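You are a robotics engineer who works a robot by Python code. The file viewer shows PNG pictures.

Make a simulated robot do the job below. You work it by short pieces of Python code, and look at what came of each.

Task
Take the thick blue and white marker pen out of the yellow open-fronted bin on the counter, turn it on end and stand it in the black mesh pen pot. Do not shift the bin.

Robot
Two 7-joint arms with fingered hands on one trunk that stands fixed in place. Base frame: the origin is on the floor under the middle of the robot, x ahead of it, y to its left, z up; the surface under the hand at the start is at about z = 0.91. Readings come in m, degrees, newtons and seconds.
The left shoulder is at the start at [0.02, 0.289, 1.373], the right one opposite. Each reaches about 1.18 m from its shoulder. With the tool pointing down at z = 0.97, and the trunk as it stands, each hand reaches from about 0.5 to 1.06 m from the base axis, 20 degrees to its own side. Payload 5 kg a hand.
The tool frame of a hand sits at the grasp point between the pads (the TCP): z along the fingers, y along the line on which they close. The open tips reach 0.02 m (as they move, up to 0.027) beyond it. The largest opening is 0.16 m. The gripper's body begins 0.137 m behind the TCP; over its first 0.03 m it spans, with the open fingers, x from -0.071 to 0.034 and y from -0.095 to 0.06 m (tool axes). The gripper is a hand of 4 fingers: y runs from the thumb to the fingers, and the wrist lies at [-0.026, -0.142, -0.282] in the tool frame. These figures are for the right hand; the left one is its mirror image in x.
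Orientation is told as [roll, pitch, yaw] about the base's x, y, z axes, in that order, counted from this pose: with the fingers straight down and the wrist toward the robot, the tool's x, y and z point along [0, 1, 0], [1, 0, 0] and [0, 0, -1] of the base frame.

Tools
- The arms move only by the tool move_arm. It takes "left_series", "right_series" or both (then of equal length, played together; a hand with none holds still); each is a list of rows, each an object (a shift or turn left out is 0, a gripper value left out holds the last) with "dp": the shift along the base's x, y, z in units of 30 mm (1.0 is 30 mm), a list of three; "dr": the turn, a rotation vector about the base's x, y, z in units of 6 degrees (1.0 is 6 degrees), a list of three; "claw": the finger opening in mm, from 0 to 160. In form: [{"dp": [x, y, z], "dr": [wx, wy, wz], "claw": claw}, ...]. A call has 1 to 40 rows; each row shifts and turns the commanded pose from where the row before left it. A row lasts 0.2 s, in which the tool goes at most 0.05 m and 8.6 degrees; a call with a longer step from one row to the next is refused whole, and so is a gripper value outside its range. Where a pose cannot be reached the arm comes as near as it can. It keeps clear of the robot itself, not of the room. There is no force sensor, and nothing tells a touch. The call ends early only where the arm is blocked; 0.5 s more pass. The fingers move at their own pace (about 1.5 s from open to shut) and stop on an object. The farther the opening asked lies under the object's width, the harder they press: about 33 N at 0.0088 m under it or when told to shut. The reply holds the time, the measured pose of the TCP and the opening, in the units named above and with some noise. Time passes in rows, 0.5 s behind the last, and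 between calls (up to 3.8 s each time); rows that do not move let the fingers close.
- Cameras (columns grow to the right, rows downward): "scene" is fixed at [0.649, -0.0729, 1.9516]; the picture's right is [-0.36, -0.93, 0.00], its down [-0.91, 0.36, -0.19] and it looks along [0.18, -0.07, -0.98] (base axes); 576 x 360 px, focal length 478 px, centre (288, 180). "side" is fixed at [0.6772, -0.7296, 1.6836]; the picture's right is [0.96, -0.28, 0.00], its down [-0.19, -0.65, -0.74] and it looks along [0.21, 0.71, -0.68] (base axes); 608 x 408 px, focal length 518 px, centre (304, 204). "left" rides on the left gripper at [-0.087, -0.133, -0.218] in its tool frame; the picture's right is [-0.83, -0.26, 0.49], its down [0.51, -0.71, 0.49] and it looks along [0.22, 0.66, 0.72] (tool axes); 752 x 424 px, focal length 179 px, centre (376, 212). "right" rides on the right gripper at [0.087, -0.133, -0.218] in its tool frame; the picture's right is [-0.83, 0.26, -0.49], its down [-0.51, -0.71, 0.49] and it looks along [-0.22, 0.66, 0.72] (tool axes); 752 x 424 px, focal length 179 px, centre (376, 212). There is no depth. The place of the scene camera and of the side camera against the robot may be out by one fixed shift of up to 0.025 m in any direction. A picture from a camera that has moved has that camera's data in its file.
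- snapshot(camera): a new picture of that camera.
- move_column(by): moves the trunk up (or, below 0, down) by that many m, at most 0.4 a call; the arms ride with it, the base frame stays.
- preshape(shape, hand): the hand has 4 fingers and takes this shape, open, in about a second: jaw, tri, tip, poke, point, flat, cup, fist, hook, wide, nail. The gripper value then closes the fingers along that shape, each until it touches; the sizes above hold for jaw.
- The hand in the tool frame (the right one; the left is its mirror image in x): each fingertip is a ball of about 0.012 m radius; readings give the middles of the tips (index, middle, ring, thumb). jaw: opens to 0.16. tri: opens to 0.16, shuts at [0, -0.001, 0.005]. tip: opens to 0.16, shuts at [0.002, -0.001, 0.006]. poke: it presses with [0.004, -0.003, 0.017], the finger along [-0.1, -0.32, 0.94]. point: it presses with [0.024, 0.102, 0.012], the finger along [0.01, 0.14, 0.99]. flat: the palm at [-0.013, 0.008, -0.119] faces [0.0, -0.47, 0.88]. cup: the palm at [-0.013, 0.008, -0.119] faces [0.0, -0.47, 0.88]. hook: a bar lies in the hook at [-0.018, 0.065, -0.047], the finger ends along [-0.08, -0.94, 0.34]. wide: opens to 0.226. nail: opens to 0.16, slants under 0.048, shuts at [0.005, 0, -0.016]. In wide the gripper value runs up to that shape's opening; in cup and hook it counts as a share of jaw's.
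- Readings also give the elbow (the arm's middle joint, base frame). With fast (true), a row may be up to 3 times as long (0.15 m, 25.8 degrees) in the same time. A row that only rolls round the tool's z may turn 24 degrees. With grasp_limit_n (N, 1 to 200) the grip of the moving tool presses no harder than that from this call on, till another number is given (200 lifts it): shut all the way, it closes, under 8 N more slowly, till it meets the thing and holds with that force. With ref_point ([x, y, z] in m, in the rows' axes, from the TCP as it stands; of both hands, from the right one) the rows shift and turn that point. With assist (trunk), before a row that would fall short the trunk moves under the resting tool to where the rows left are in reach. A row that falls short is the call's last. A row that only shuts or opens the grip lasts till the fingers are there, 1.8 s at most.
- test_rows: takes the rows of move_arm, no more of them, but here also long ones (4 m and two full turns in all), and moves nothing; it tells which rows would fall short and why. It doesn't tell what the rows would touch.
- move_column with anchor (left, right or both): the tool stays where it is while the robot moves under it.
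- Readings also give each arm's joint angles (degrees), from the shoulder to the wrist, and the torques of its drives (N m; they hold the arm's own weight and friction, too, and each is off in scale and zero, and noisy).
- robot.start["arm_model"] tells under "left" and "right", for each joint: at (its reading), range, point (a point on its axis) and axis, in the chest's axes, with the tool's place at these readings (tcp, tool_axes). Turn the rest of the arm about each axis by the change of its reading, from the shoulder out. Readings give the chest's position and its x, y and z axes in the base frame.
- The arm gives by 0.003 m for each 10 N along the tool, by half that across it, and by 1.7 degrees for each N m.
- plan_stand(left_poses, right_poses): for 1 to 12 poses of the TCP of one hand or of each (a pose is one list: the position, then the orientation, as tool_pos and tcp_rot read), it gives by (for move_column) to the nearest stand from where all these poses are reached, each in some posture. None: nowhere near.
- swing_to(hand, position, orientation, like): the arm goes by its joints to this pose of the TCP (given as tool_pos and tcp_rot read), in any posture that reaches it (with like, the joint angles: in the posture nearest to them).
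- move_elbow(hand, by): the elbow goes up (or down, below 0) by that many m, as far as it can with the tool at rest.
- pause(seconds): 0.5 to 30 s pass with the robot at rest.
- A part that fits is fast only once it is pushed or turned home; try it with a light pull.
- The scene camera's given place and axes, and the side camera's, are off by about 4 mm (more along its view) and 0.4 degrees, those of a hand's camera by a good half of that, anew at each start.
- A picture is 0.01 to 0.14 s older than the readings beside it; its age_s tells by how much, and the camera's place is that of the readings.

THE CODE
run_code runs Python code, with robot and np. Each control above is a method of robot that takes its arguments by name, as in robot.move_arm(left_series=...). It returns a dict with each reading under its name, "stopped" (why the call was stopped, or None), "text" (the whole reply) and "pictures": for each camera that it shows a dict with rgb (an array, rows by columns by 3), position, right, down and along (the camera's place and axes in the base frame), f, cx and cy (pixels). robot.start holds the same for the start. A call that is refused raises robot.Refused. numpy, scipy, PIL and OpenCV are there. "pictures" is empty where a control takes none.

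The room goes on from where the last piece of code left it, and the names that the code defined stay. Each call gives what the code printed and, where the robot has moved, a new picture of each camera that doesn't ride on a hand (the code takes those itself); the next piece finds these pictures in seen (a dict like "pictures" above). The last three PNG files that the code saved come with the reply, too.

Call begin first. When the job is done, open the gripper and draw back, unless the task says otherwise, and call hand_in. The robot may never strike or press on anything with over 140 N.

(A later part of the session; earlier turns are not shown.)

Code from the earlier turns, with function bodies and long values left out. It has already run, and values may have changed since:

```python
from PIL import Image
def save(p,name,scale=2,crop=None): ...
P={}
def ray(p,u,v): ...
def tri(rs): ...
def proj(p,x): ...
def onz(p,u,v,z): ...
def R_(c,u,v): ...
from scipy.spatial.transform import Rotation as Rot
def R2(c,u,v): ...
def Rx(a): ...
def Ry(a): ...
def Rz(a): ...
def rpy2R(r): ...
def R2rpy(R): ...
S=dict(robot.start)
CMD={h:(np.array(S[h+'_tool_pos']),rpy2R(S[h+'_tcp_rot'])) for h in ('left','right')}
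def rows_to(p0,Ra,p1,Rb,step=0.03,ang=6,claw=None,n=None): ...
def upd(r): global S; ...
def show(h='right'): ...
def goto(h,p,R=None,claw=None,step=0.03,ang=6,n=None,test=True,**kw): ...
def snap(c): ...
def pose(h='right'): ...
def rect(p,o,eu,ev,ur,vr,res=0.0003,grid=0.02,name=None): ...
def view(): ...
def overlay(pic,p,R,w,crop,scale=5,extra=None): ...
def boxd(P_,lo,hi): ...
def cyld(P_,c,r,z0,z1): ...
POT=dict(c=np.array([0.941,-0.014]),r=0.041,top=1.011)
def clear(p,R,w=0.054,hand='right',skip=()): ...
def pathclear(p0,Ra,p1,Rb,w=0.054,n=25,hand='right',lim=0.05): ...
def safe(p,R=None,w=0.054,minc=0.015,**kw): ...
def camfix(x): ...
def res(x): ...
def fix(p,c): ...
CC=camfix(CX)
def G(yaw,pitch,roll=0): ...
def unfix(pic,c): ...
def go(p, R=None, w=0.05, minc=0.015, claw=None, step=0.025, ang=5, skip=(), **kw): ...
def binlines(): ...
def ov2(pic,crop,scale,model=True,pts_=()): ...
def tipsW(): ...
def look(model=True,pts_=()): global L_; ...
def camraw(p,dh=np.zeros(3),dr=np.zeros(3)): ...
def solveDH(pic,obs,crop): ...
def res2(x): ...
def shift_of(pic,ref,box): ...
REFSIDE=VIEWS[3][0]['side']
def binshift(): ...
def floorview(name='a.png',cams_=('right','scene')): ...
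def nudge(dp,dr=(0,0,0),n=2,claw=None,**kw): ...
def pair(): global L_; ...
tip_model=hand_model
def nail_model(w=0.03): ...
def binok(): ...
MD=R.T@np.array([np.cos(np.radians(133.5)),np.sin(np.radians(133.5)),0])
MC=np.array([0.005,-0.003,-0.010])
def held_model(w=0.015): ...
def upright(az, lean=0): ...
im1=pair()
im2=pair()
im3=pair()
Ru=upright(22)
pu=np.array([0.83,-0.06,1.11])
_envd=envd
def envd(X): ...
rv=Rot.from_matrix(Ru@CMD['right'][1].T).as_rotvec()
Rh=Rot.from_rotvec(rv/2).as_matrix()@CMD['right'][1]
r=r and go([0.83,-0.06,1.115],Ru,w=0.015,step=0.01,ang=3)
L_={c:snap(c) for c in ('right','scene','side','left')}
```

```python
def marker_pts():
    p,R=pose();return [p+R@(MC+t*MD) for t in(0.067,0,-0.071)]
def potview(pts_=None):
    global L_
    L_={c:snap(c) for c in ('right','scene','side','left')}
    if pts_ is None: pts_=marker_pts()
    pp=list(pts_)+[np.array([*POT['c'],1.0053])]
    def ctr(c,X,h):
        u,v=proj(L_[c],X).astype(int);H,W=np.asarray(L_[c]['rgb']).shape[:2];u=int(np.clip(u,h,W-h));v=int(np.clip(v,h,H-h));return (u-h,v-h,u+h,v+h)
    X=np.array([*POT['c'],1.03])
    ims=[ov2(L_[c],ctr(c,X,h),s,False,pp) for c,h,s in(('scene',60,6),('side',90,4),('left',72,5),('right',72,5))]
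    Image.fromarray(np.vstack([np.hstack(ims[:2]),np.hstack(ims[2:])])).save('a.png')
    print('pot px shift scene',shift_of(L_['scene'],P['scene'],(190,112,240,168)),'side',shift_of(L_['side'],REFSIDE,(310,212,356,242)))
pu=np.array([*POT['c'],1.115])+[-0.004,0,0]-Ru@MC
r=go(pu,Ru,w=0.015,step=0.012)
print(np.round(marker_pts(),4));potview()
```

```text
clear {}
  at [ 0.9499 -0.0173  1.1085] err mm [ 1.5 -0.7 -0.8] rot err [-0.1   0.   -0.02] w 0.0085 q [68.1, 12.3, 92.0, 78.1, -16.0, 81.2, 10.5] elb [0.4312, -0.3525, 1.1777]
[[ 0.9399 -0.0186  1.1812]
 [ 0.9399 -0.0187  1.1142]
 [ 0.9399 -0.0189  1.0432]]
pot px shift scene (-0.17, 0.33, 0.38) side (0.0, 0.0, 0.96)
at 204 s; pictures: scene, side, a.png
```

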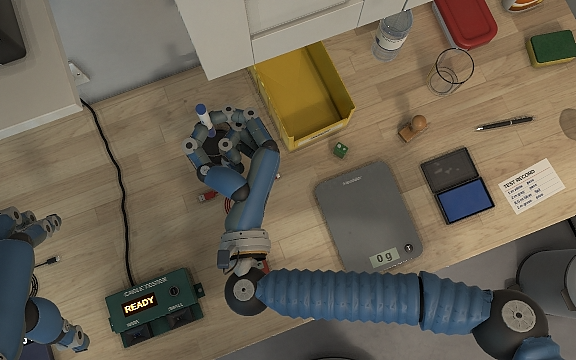

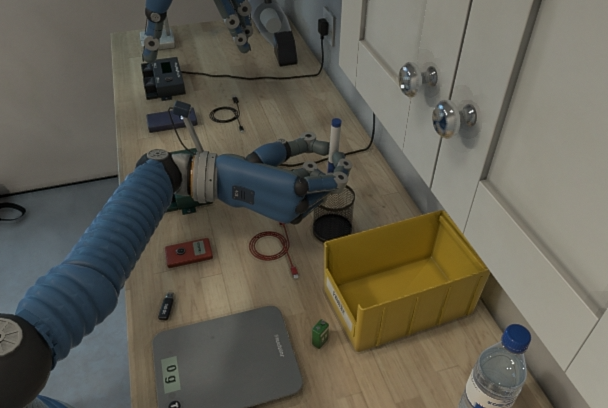

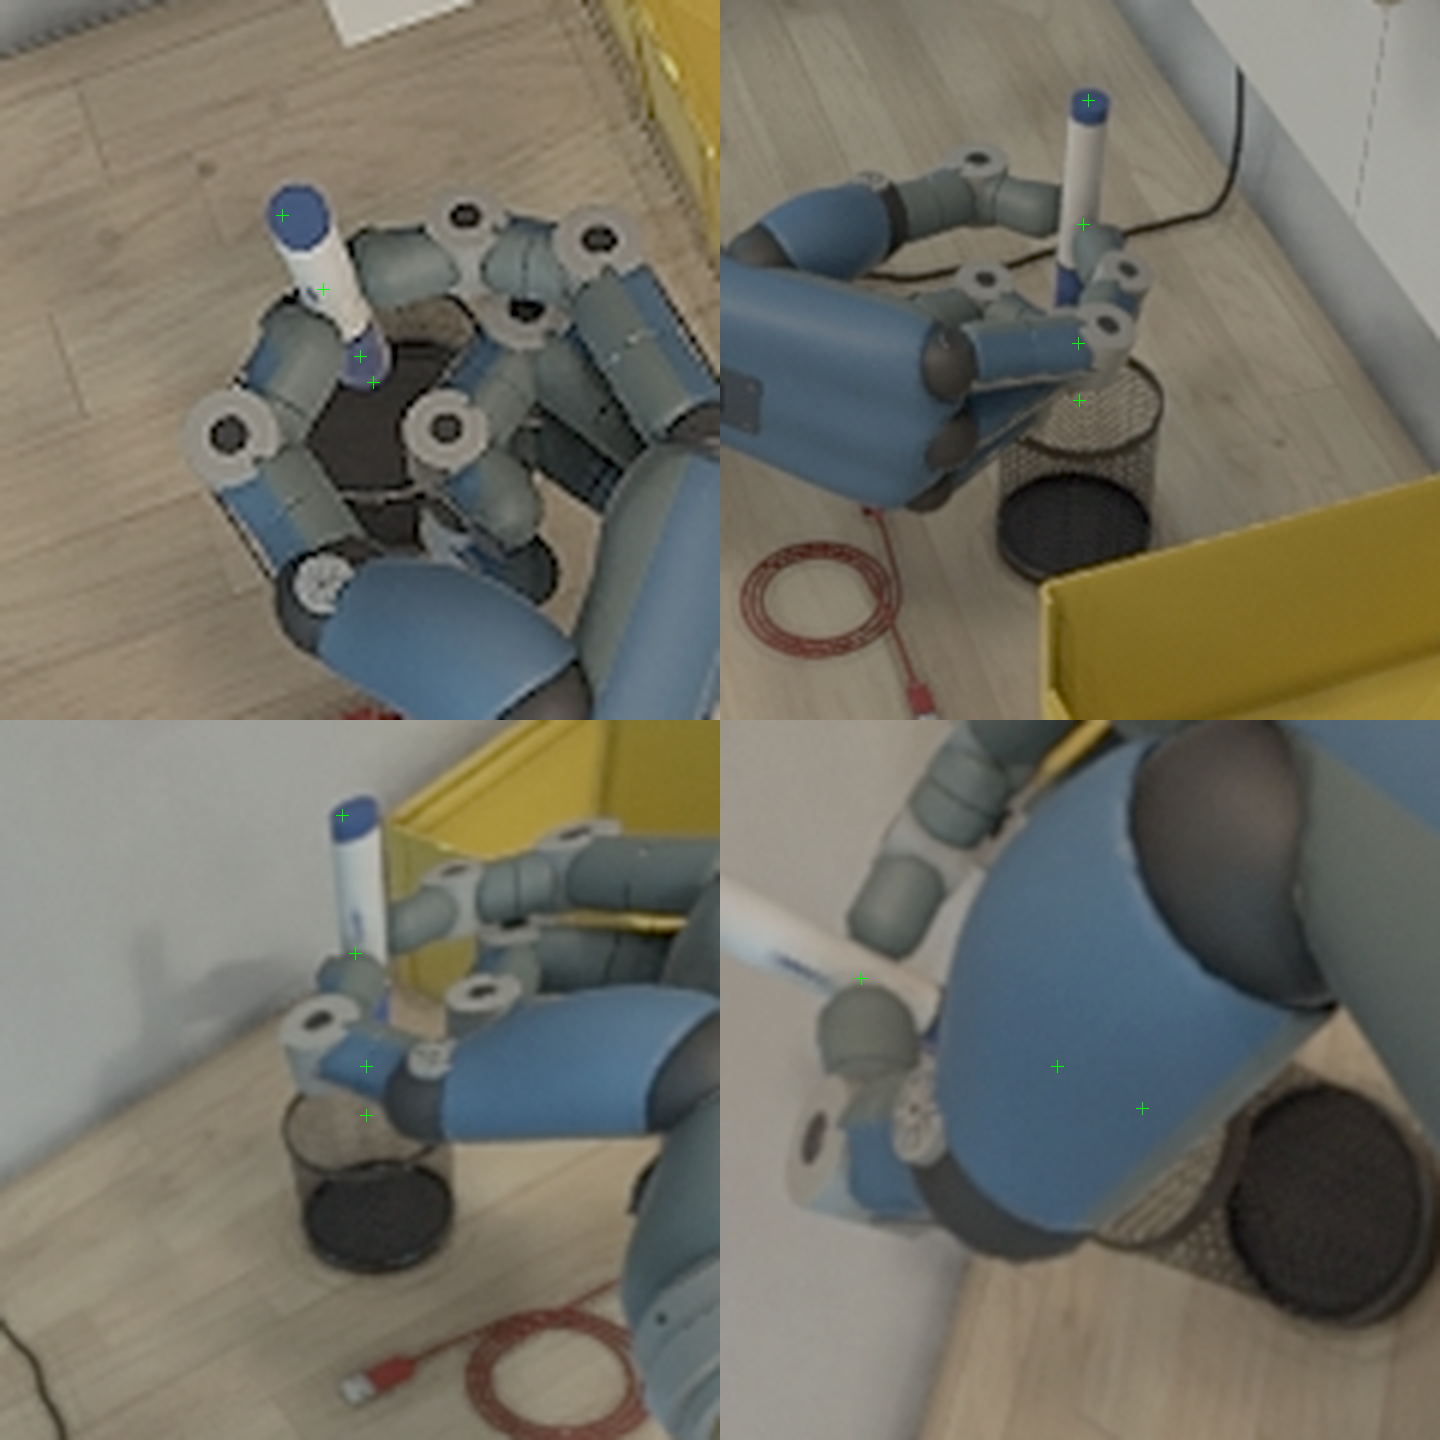

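```python
for z in (1.065,1.058):
  for offr,offa in ((0.012,22),(0.018,22),(0.018,40),(0.018,55)):
    c=np.array([*POT['c'],z])-offr*np.array([np.cos(np.radians(offa)),np.sin(np.radians(offa)),0]);pu=c-Ru@MC
    hand_model=nail_model;cl=clear(pu,Ru,0.015);hand_model=held_model
    print(z,offr,offa,{k:v for k,v in cl.items() if v[0]<0.04})
def handhand(pl,Rl,wl,pr,Rr_,wr=0.015):
    Cl,rl,Nl=tip_model(wl);Cl=Cl*[-1,1,1];Cr,rr,Nr=nail_model(wr)
    Xl=pl+Cl@Rl.T;Xr=pr+Cr@Rr_.T
    D=np.linalg.norm(Xl[:,None]-Xr[None],axis=2)-rl[:,None]-rr[None];i,j=np.unravel_index(D.argmin(),D.shape);return round(float(D[i,j]),4),Nl[i],Nr[j]
def clearL(p,R,w):
    global hand_model
    h=hand_model;hand_model=tip_model;o=clear(p,R,w,'left');hand_model=h;return o
c=np.array([*POT['c'],1.062])-0.018*np.array([np.cos(np.radians(40)),np.sin(np.radians(40)),0]);pu=c-Ru@MC
for yaw,pitch,roll in ((0,0,0),(0,10,0),(-20,5,0),(0,5,-15),(-20,5,-10),(0,0,-25)):
    Rl=G(yaw,pitch,roll)
    for dz in (0.09,0.049,-0.025):
        pl=c+[0,0,dz]-Rl@[0,0,0.005]
        print(yaw,pitch,roll,dz,{k:v for k,v in clearL(pl,Rl,0.045).items() if v[0]<0.05},handhand(pl,Rl,0.045,pu,Ru) if dz>0 else '',robot.test_rows(left_series=rows_to(*CMD['left'],pl,Rl,n=1))['text'].split('\n')[0])
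```

```text
1.065 0.012 22 {'pot': (0.0092, 'rp')}
1.065 0.018 22 {'wallL': (0.0387, 'ip'), 'pot': (0.0143, 'rp')}
1.065 0.018 40 {'wallL': (0.0341, 'ip'), 'flL': (0.0372, 'mb-mp'), 'pot': (0.0147, 'rd')}
1.065 0.018 55 {'wallL': (0.031, 'ip'), 'flL': (0.0328, 'mb-mp'), 'pot': (0.0128, 'rd')}
1.058 0.012 22 {'wallL': (0.0385, 'ip'), 'pot': (0.0088, 'rd')}
1.058 0.018 22 {'wallL': (0.0367, 'ip'), 'pot': (0.0143, 'rp')}
1.058 0.018 40 {'wallL': (0.0318, 'ip'), 'flL': (0.0363, 'ip-ib'), 'pot': (0.0136, 'rd')}
1.058 0.018 55 {'wallL': (0.0285, 'ip'), 'flL': (0.0328, 'mb-mp'), 'pot': (0.0117, 'rd')}
0 0 0 0.09 {'cab': (-0.0184, 'p1-p3')} (0.0658, 'tt', 'td') every row is in reach
0 0 0 0.049 {'cab': (0.0086, 'p1-p3')} (0.0279, 'tt', 'tt-td') every row is in reach
0 0 0 -0.025 {'pot': (0.0135, 'it')}  every row is in reach
0 10 0 0.09 {'cab': (-0.0143, 'p1')} (0.0598, 'tt', 'td') every row is in reach
0 10 0 0.049 {'cab': (0.0241, 'p1-p3')} (0.0221, 'tt', 'tt-td') every row is in reach
0 10 0 -0.025 {'pot': (0.0117, 'tt')}  every row is in reach
-20 5 0 0.09 {'cab': (-0.0149, 'p1'), 'shelf': (0.043, 'p4')} (0.0594, 'tt', 'td') every row is in reach
-20 5 0 0.049 {'cab': (0.0179, 'p1-p3')} (0.0203, 'tt', 'td') every row is in reach
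-20 5 0 -0.025 {'pot': (0.0138, 'tt')}  every row is in reach
0 5 -15 0.09 {'cab': (0.0174, 'p1'), 'shelf': (0.0438, 'fl')} (0.0626, 'tt', 'td') every row is in reach
0 5 -15 0.049 {'cab': (0.0391, 'p1-p3')} (0.0248, 'tt', 'tt-td') every row is in reach
0 5 -15 -0.025 {'pot': (0.0146, 'tt')}  every row is in reach
-20 5 -10 0.09 {'cab': (-0.0023, 'ib'), 'shelf': (0.0256, 'fl')} (0.0572, 'tt', 'td') every row is in reach
-20 5 -10 0.049 {'cab': (0.0305, 'p1'), 'shelf': (0.0399, 'fl')} (0.0183, 'tt', 'td') every row is in reach
-20 5 -10 -0.025 {'pot': (0.0115, 'tt')}  every row is in reach
0 0 -25 0.09 {'cab': (0.0422, 'p1'), 'shelf': (0.0186, 'fl')} (0.0654, 'tt', 'td') every row is in reach
0 0 -25 0.049 {'shelf': (0.0392, 'fl')} (0.0276, 'tt', 'tt-td') every row is in reach
0 0 -25 -0.025 {'pot': (0.014, 'it')}  every row is in reach
at 204 s; pictures: scene, side
```

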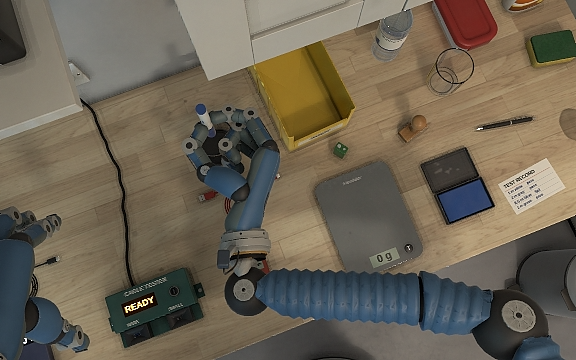

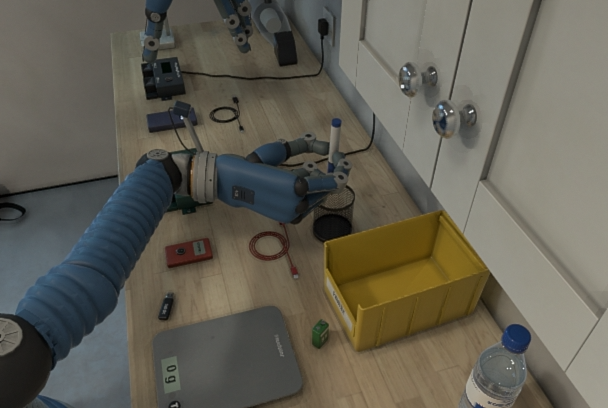

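```python
hand_model=nail_model
c=np.array([*POT['c'],1.060])-0.0175*np.array([np.cos(np.radians(25)),np.sin(np.radians(25)),0]);pu=c-Ru@MC
r=go(pu+[0,0,0.04],Ru,w=0.015,step=0.006,minc=0.008)
r=r and go(pu,Ru,w=0.015,step=0.006,minc=0.008)
print(np.round(marker_pts(),4))
upd(robot.preshape(shape='tip',hand='left'))
def goL(p,R=None,w=0.045,minc=0.012,claw=None,step=0.02,ang=4,**kw):
    if R is None: R=CMD['left'][1]
    pm,Rm=pose('left');rv=Rot.from_matrix(R@Rm.T).as_rotvec();best={}
    for t in np.linspace(0,1,20):
        pt=(1-t)*pm+t*np.array(p);Rt=Rot.from_rotvec(rv*t).as_matrix()@Rm
        o=clearL(pt,Rt,w);o['hand']=handhand(pt,Rt,w,*pose('right'),max(0.015,S['right_grip_width']))
        for k,v in o.items():
            if k not in best or v[0]<best[k][0]: best[k]=v
    best={k:v for k,v in best.items() if v[0]<0.05};print('clearL',best)
    if best and min(v[0] for v in best.values())<minc: print('NOT MOVED');return None
    r=goto('left',np.array(p)+CMD['left'][0]-pm,R,claw=claw,step=step,ang=ang,**kw)
    if r:
        pm,Rm=pose('left');print('  L at',pm.round(4),'err',((pm-p)*1000).round(1),'w',S['left_grip_width'],'q',S['left_joint angles'],'elb',S['left_elbow'],'| R',S['right_tool_pos'],S['right_grip_width'])
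    return r
Rl=G(0,4,-22)
r=r and goL([0.80,0.14,1.17],G(0,8,-15),claw=48,grasp_limit_n=8)
potview()
```

```text
clear {'pot': (0.0296, 'rp', 1.0)}
  at [ 0.9372 -0.0232  1.0961] err mm [0.7 0.8 1.8] rot err [-0.1   0.   -0.02] w 0.0085 q [67.1, 13.5, 91.1, 80.1, -16.8, 82.3, 11.4] elb [0.4284, -0.3588, 1.173]
clear {'pot': (0.0142, 'rp', 0.83)}
  at [ 0.9368 -0.0241  1.0519] err mm [ 0.3 -0.1 -2.4] rot err [-0.06 -0.09 -0.04] w 0.0085 q [64.6, 12.5, 89.8, 76.6, -19.4, 80.6, 14.5] elb [0.4217, -0.3513, 1.1513]
[[ 0.9267 -0.0255  1.1246]
 [ 0.9268 -0.0255  1.0576]
 [ 0.9269 -0.0256  0.9866]]
clearL {}
  L at [0.7992 0.1393 1.1735] err [-0.8 -0.7  3.5] w 0.0497 q [145.0, 5.2, 11.4, 101.8, 3.4, 2.5, 2.5] elb [0.3016, 0.3198, 1.6876] | R [0.9366, -0.0241, 1.052] 0.0083
pot px shift scene (0.0, -0.17, 0.48) side (0.17, 0.17, 0.74)
at 211 s; pictures: scene, side, a.png
```

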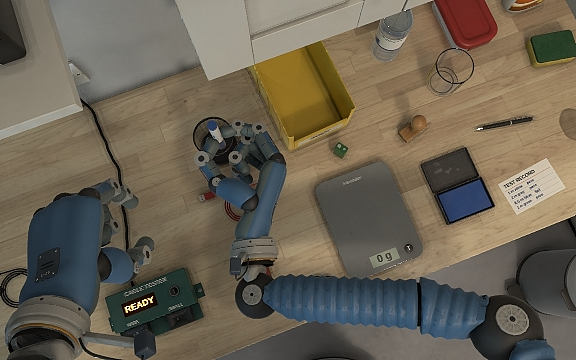

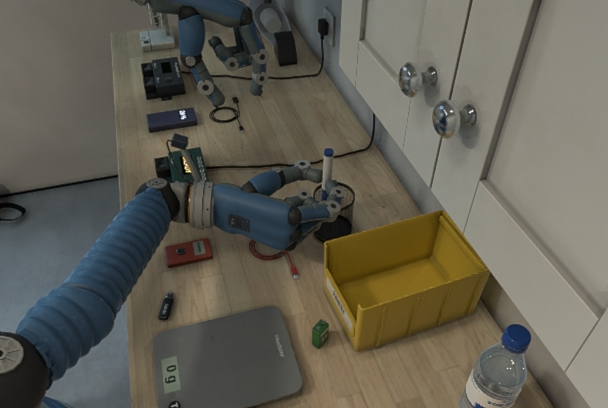

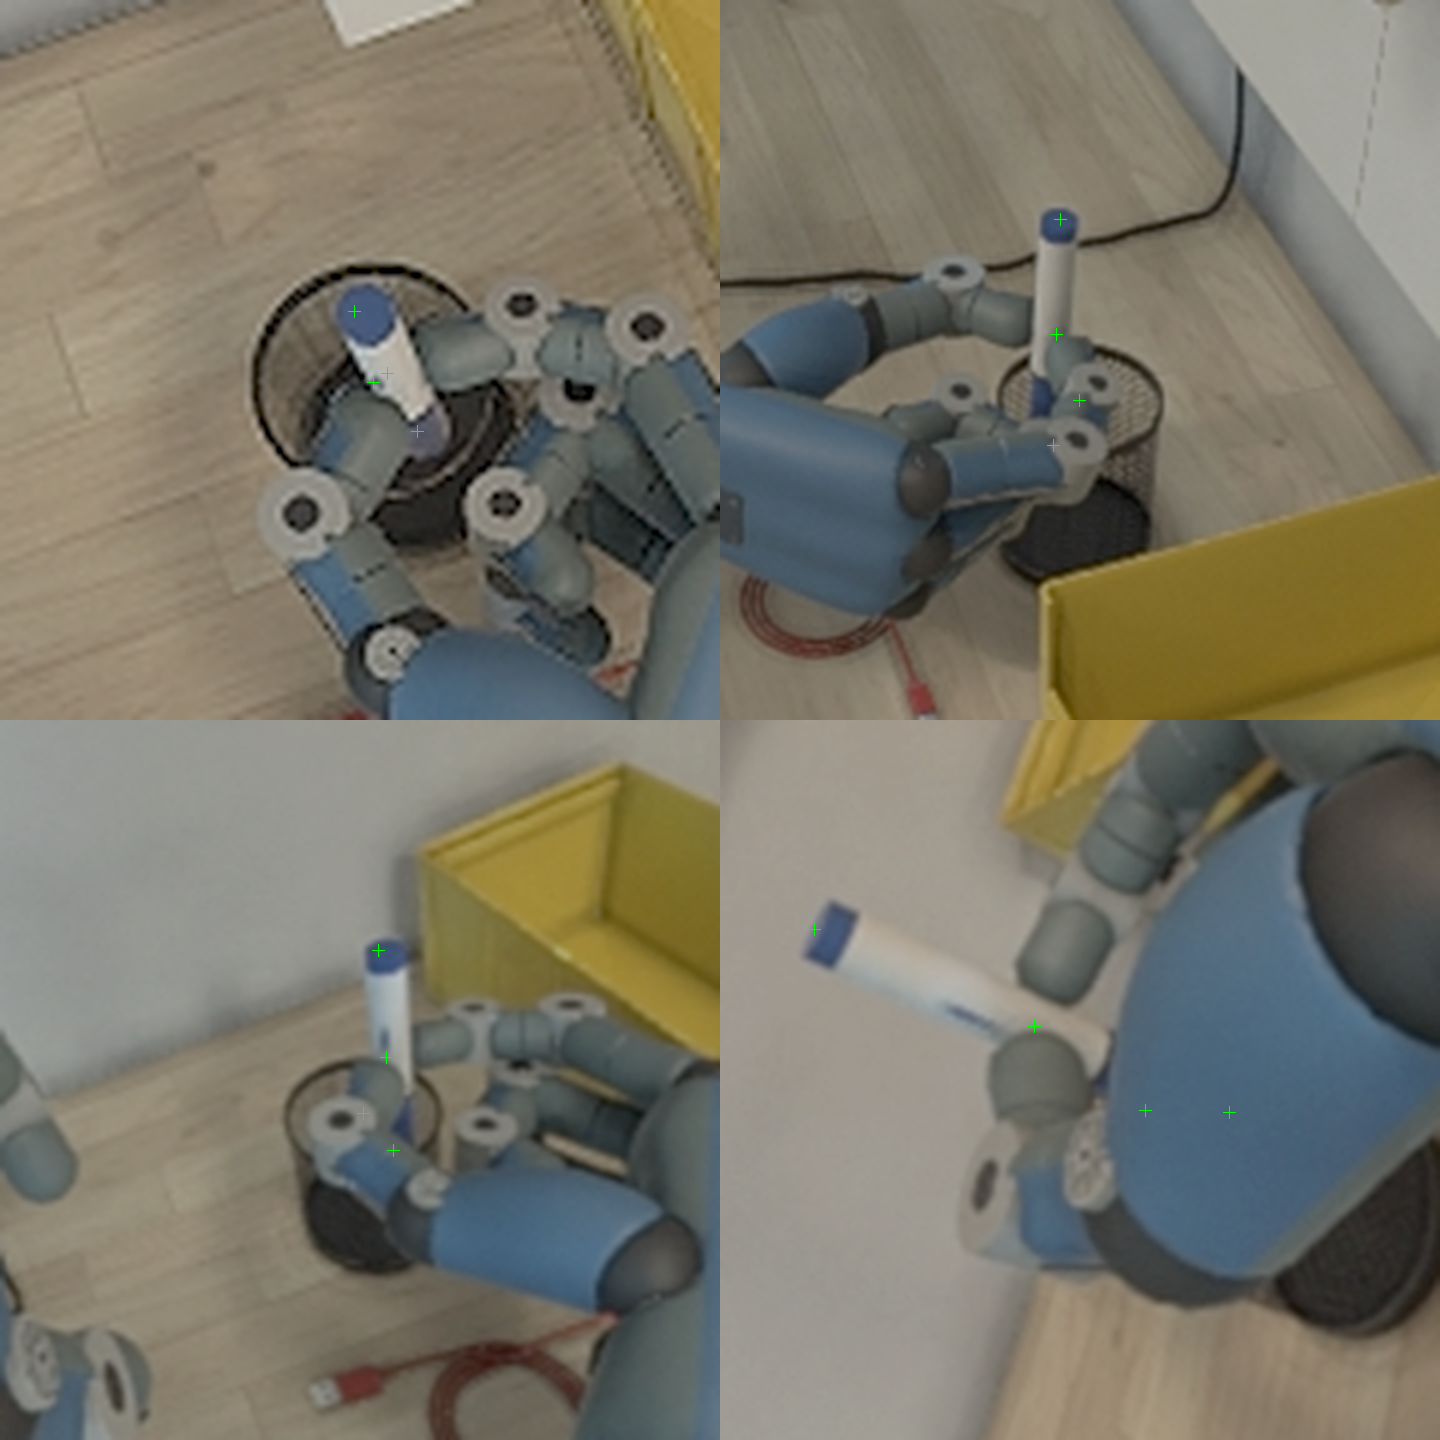

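```python
pin=np.array([0.926,-0.0285,1.106]);pl=pin-Rl@[-0.001,-0.001,0.005]
r=goL(pl+[-0.03,0.085,0.025],Rl,w=0.05,step=0.012)
r=r and goL(pl+[0,0.035,0.012],Rl,w=0.05,step=0.008)
def tipsL():
    p,R=pose('left');return p+np.array(S['left_fingertips'])@R.T
print(tipsL()[[0,3]],S['left_fingertips'])
def potview2(pts_):
    global L_
    L_={c:snap(c) for c in ('right','scene','side','left')}
    def ctr(c,X,h):
        u,v=proj(L_[c],X).astype(int);H,W=np.asarray(L_[c]['rgb']).shape[:2];u=int(np.clip(u,h,W-h));v=int(np.clip(v,h,H-h));return (u-h,v-h,u+h,v+h)
    X=np.array([0.93,-0.02,1.08])
    ims=[ov2(L_[c],ctr(c,X,h),s,False,pts_) for c,h,s in(('scene',60,6),('side',72,5),('left',72,5),('right',72,5))]
    Image.fromarray(np.vstack([np.hstack(ims[:2]),np.hstack(ims[2:])])).save('a.png')
potview2([pin,*tipsL()[[0,3]]])
```

```text
clearL {'shelf': (-0.0156, 'rb')}
NOT MOVED
[[0.83613652 0.13649422 1.17305196]
 [0.76181455 0.13804717 1.16295777]] [[-0.0013, 0.0365, 0.0062], [0.0165, -0.0056, -0.0735], [0.0456, -0.0104, -0.0866], [0.0002, -0.0385, 0.0053]]
at 211 s; pictures: a.png
```

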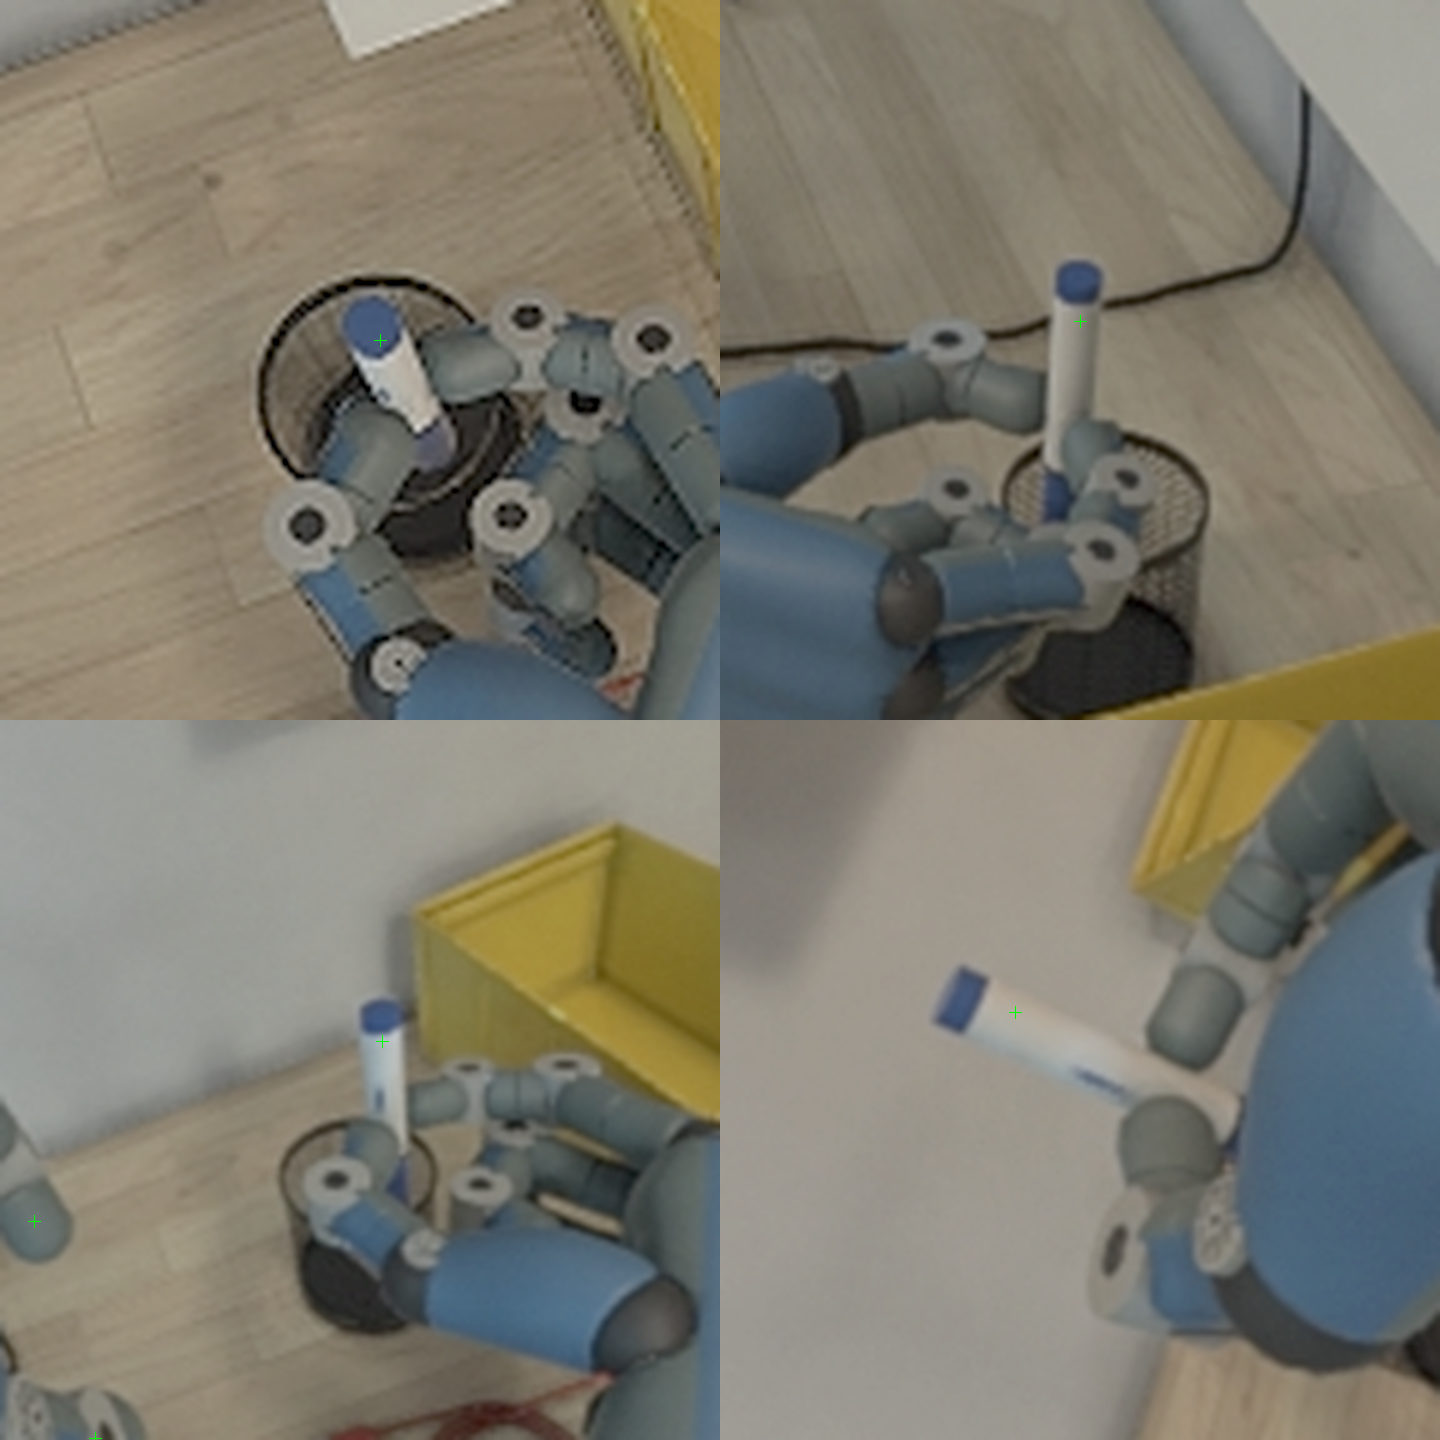

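```python
r=goL([0.845,0.035,1.15],Rl,w=0.05,step=0.012)
r=r and goL(pl+[0,0.032,0.014],Rl,w=0.05,step=0.008)
print(tipsL()[[0,3]],S['left_fingertips'])
potview2([pin,*tipsL()[[0,3]]])
```

```text
clearL {'shelf': (0.0399, 'rb')}
  L at [0.8464 0.0352 1.1467] err [ 1.4  0.2 -3.3] w 0.0497 q [135.1, 0.8, 17.0, 88.0, 7.2, -3.6, 6.3] elb [0.3593, 0.2857, 1.6371] | R [0.9362, -0.0253, 1.0527] 0.0082
clearL {'shelf': (0.0237, 'rb'), 'hand': (0.028, 'tt', 'td-tk')}
  L at [0.927  0.005  1.1244] err [ 0.3 -1.3  0.1] w 0.0497 q [124.6, -4.0, 15.5, 68.7, 7.7, -11.5, 7.7] elb [0.4061, 0.2461, 1.5646] | R [0.936, -0.0255, 1.0531] 0.0082
[[0.96377611 0.00139873 1.12176772]
 [0.88895191 0.00325772 1.11667426]] [[-0.0013, 0.0365, 0.0062], [0.0165, -0.0056, -0.0735], [0.0456, -0.0104, -0.0866], [0.0002, -0.0385, 0.0053]]
at 217 s; pictures: scene, side, a.png
```

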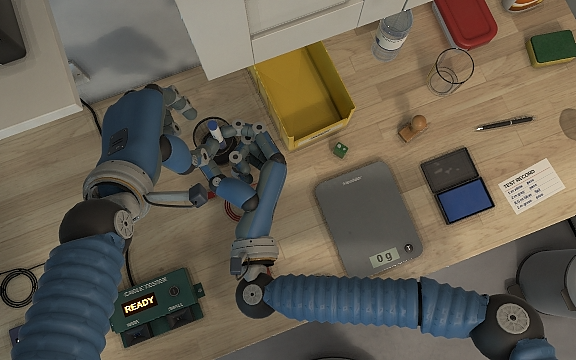

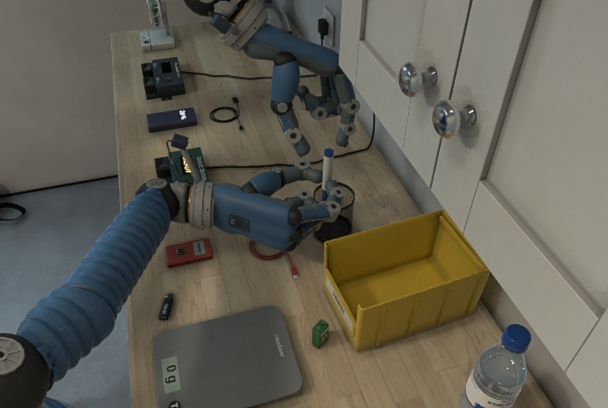

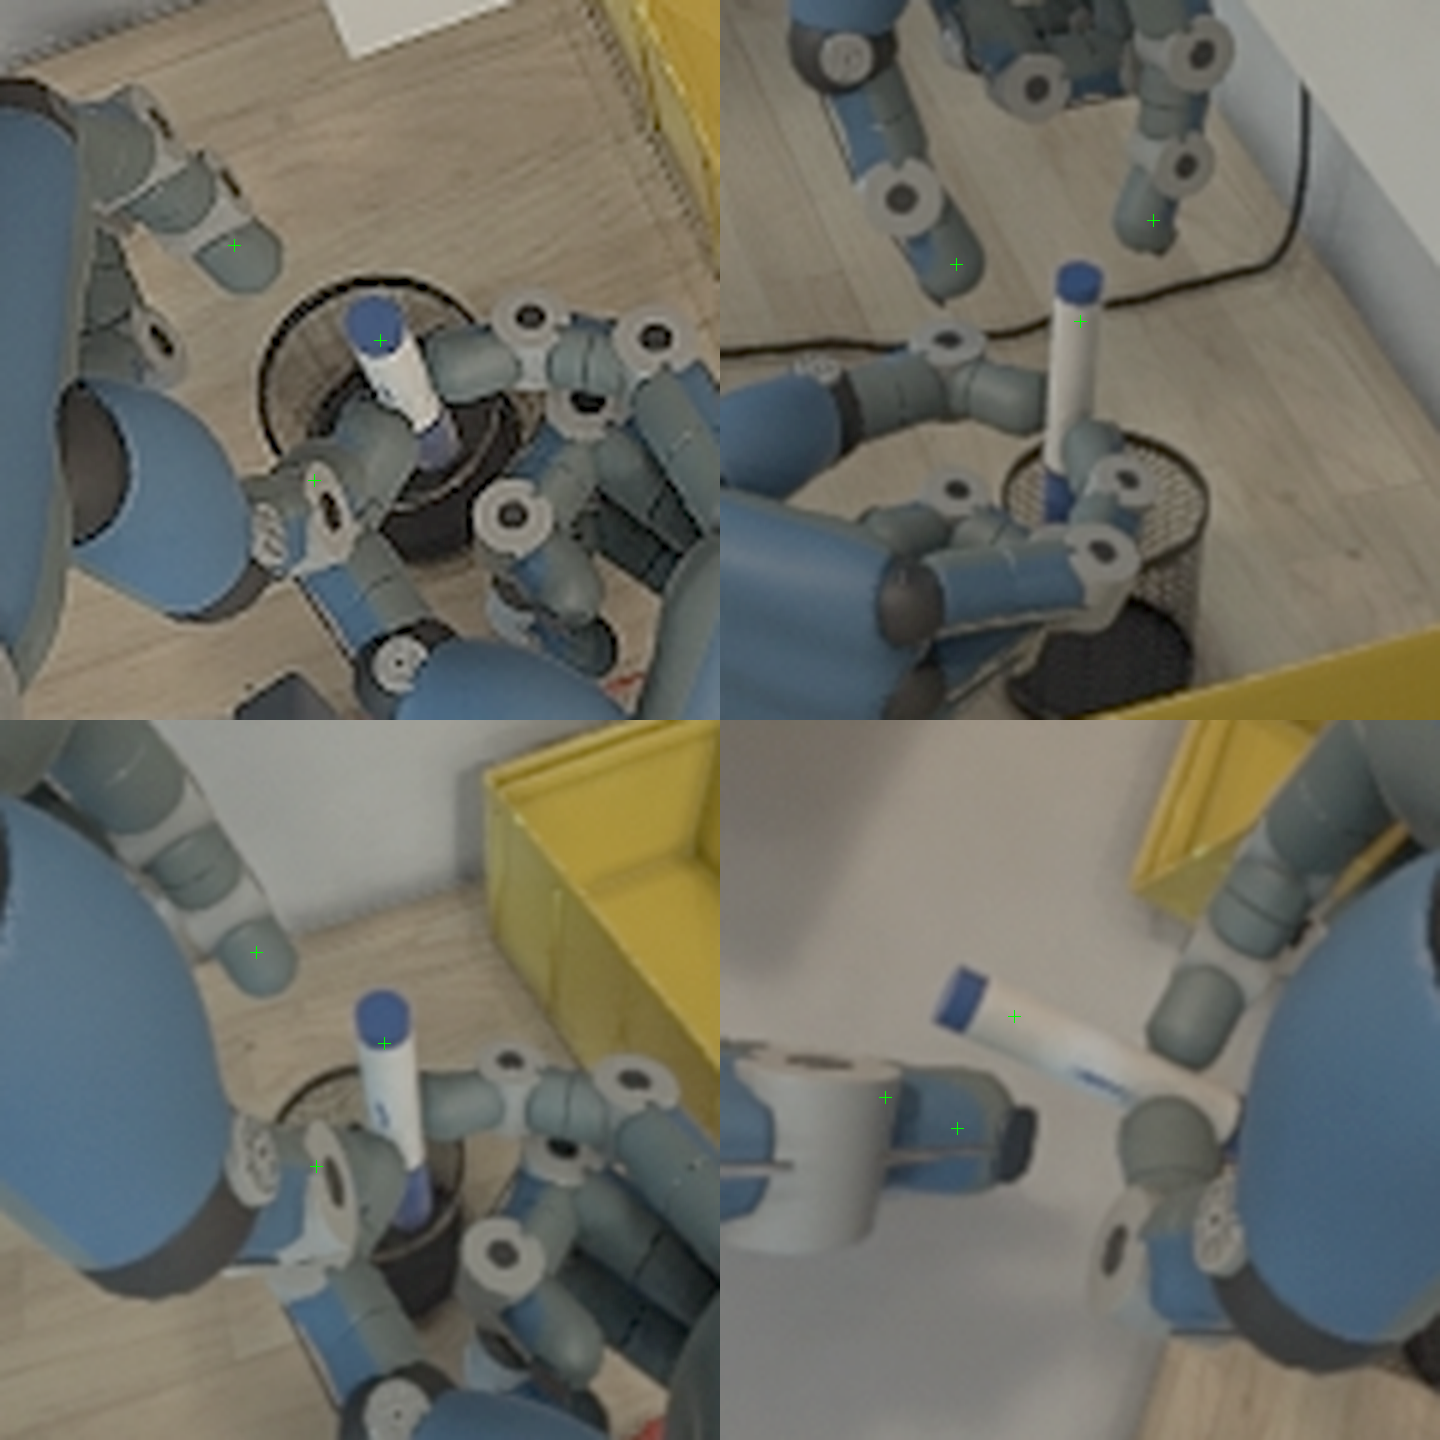

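```python
r=goL(pl+[0.0005,0.002,0.001],Rl,w=0.05,step=0.005)
r=r and goto('left',None,claw=32,n=2,test=False)
print(tipsL()[[0,3]],S['left_fingertips'],S['right_tool_pos'],S['right_grip_width'])
potview2([pin,*tipsL()[[0,3]]])
ims=[rect(L_[c],np.array([0,0,1.106]),np.array([1.,0,0]),np.array([0,-1.,0]),(0.87,0.98),(-0.02,0.07),res=0.00015,grid=0.01) for c in ('scene','left')]
Image.fromarray(np.hstack(ims)).save('b.png')
```

```text
clearL {'shelf': (0.0298, 'p2-p4'), 'hand': (0.0239, 'tt', 'td')}
  L at [ 0.9276 -0.021   1.1111] err [ 0.4  2.7 -0.2] w 0.0497 q [123.2, -7.0, 14.8, 67.1, 8.5, -11.0, 9.4] elb [0.41, 0.2275, 1.5572] | R [0.9362, -0.0256, 1.0528] 0.0082
[[ 0.95595707 -0.02500918  1.10697252]
 [ 0.89776912 -0.02196351  1.10484247]] [[-0.0017, 0.0283, 0.0074], [0.0158, -0.0058, -0.0726], [0.0456, -0.0104, -0.0866], [0.0003, -0.0299, 0.0045]] [0.9362, -0.0257, 1.0528] 0.0082
at 221 s; pictures: scene, side, a.png, b.png
```

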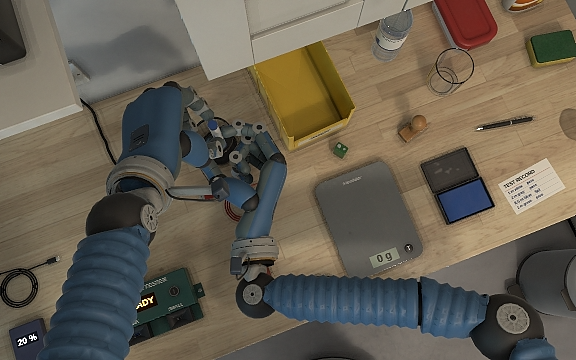

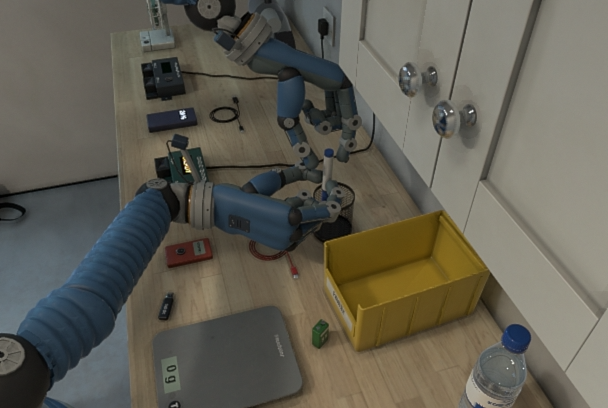

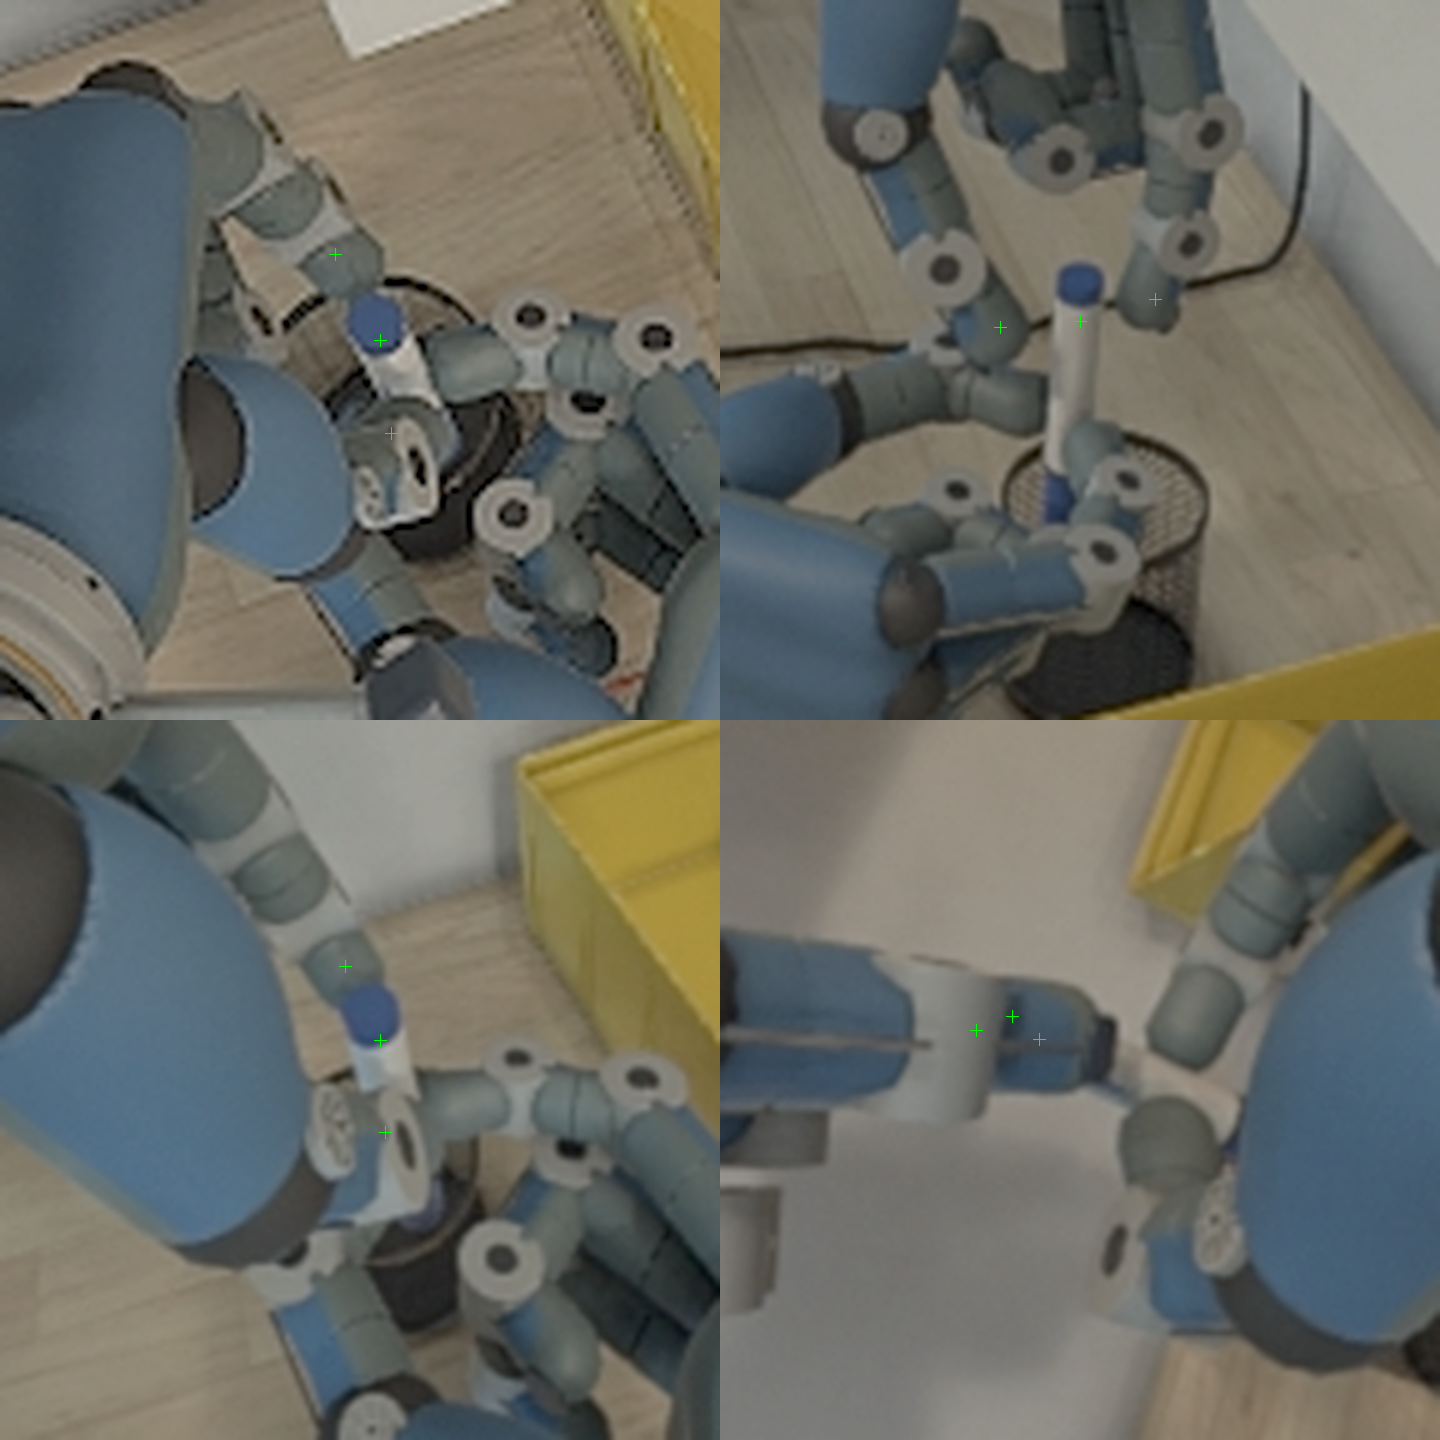

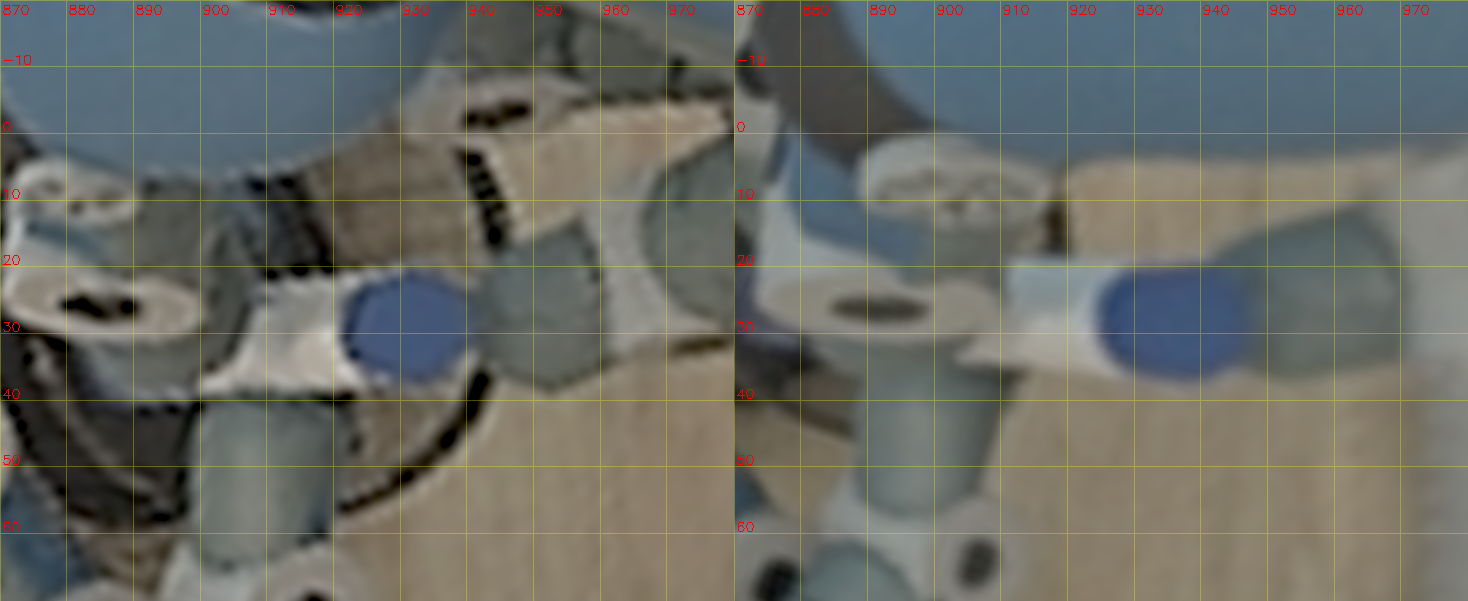

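```python
def nudgeL(dp,dr=(0,0,0),n=2,claw=None,**kw):
    p0,R=CMD['left']
    r=goto('left',p0+np.array(dp),Rot.from_rotvec(dr,degrees=True).as_matrix()@R,n=n,claw=claw,test=False,**kw)
    pm,Rm=pose('left');t=np.array(S['left_fingertips'])
    print('Lcmd',CMD['left'][0].round(4),'pos',pm,'rot',S['left_tcp_rot'],'w',S['left_grip_width'],'i',t[0],'t',t[3],'tau',S['left_joint torques'],'| Rw',S['right_grip_width'])
    return r
nudgeL([0.0008,-0.0035,0],n=3)
nudgeL([0,0,0],n=2,claw=24)
potview2([])
ims=[rect(L_[c],np.array([0,0,1.106]),np.array([1.,0,0]),np.array([0,-1.,0]),(0.87,0.98),(-0.02,0.07),res=0.00015,grid=0.01) for c in ('scene','left')]
Image.fromarray(np.hstack(ims)).save('b.png')
```

```text
Lcmd [ 0.9289 -0.0256  1.1106] pos [ 0.9257 -0.0254  1.1115] rot [-22.0, -4.0, -0.1] w 0.0333 i [-0.0017  0.0283  0.0074] t [ 0.0003 -0.0299  0.0045] tau [45.08, 12.66, 6.25, -25.88, -0.14, 4.7, -0.02] | Rw 0.0082
Lcmd [ 0.9289 -0.0256  1.1106] pos [ 0.9257 -0.0253  1.1115] rot [-22.0, -4.0, -0.1] w 0.0217 i [-0.0021  0.024   0.0071] t [ 0.0002 -0.0263  0.0052] tau [44.6, 14.07, 5.93, -24.32, -0.08, 4.74, 0.05] | Rw 0.0082
at 223 s; pictures: scene, side, a.png, b.png
```

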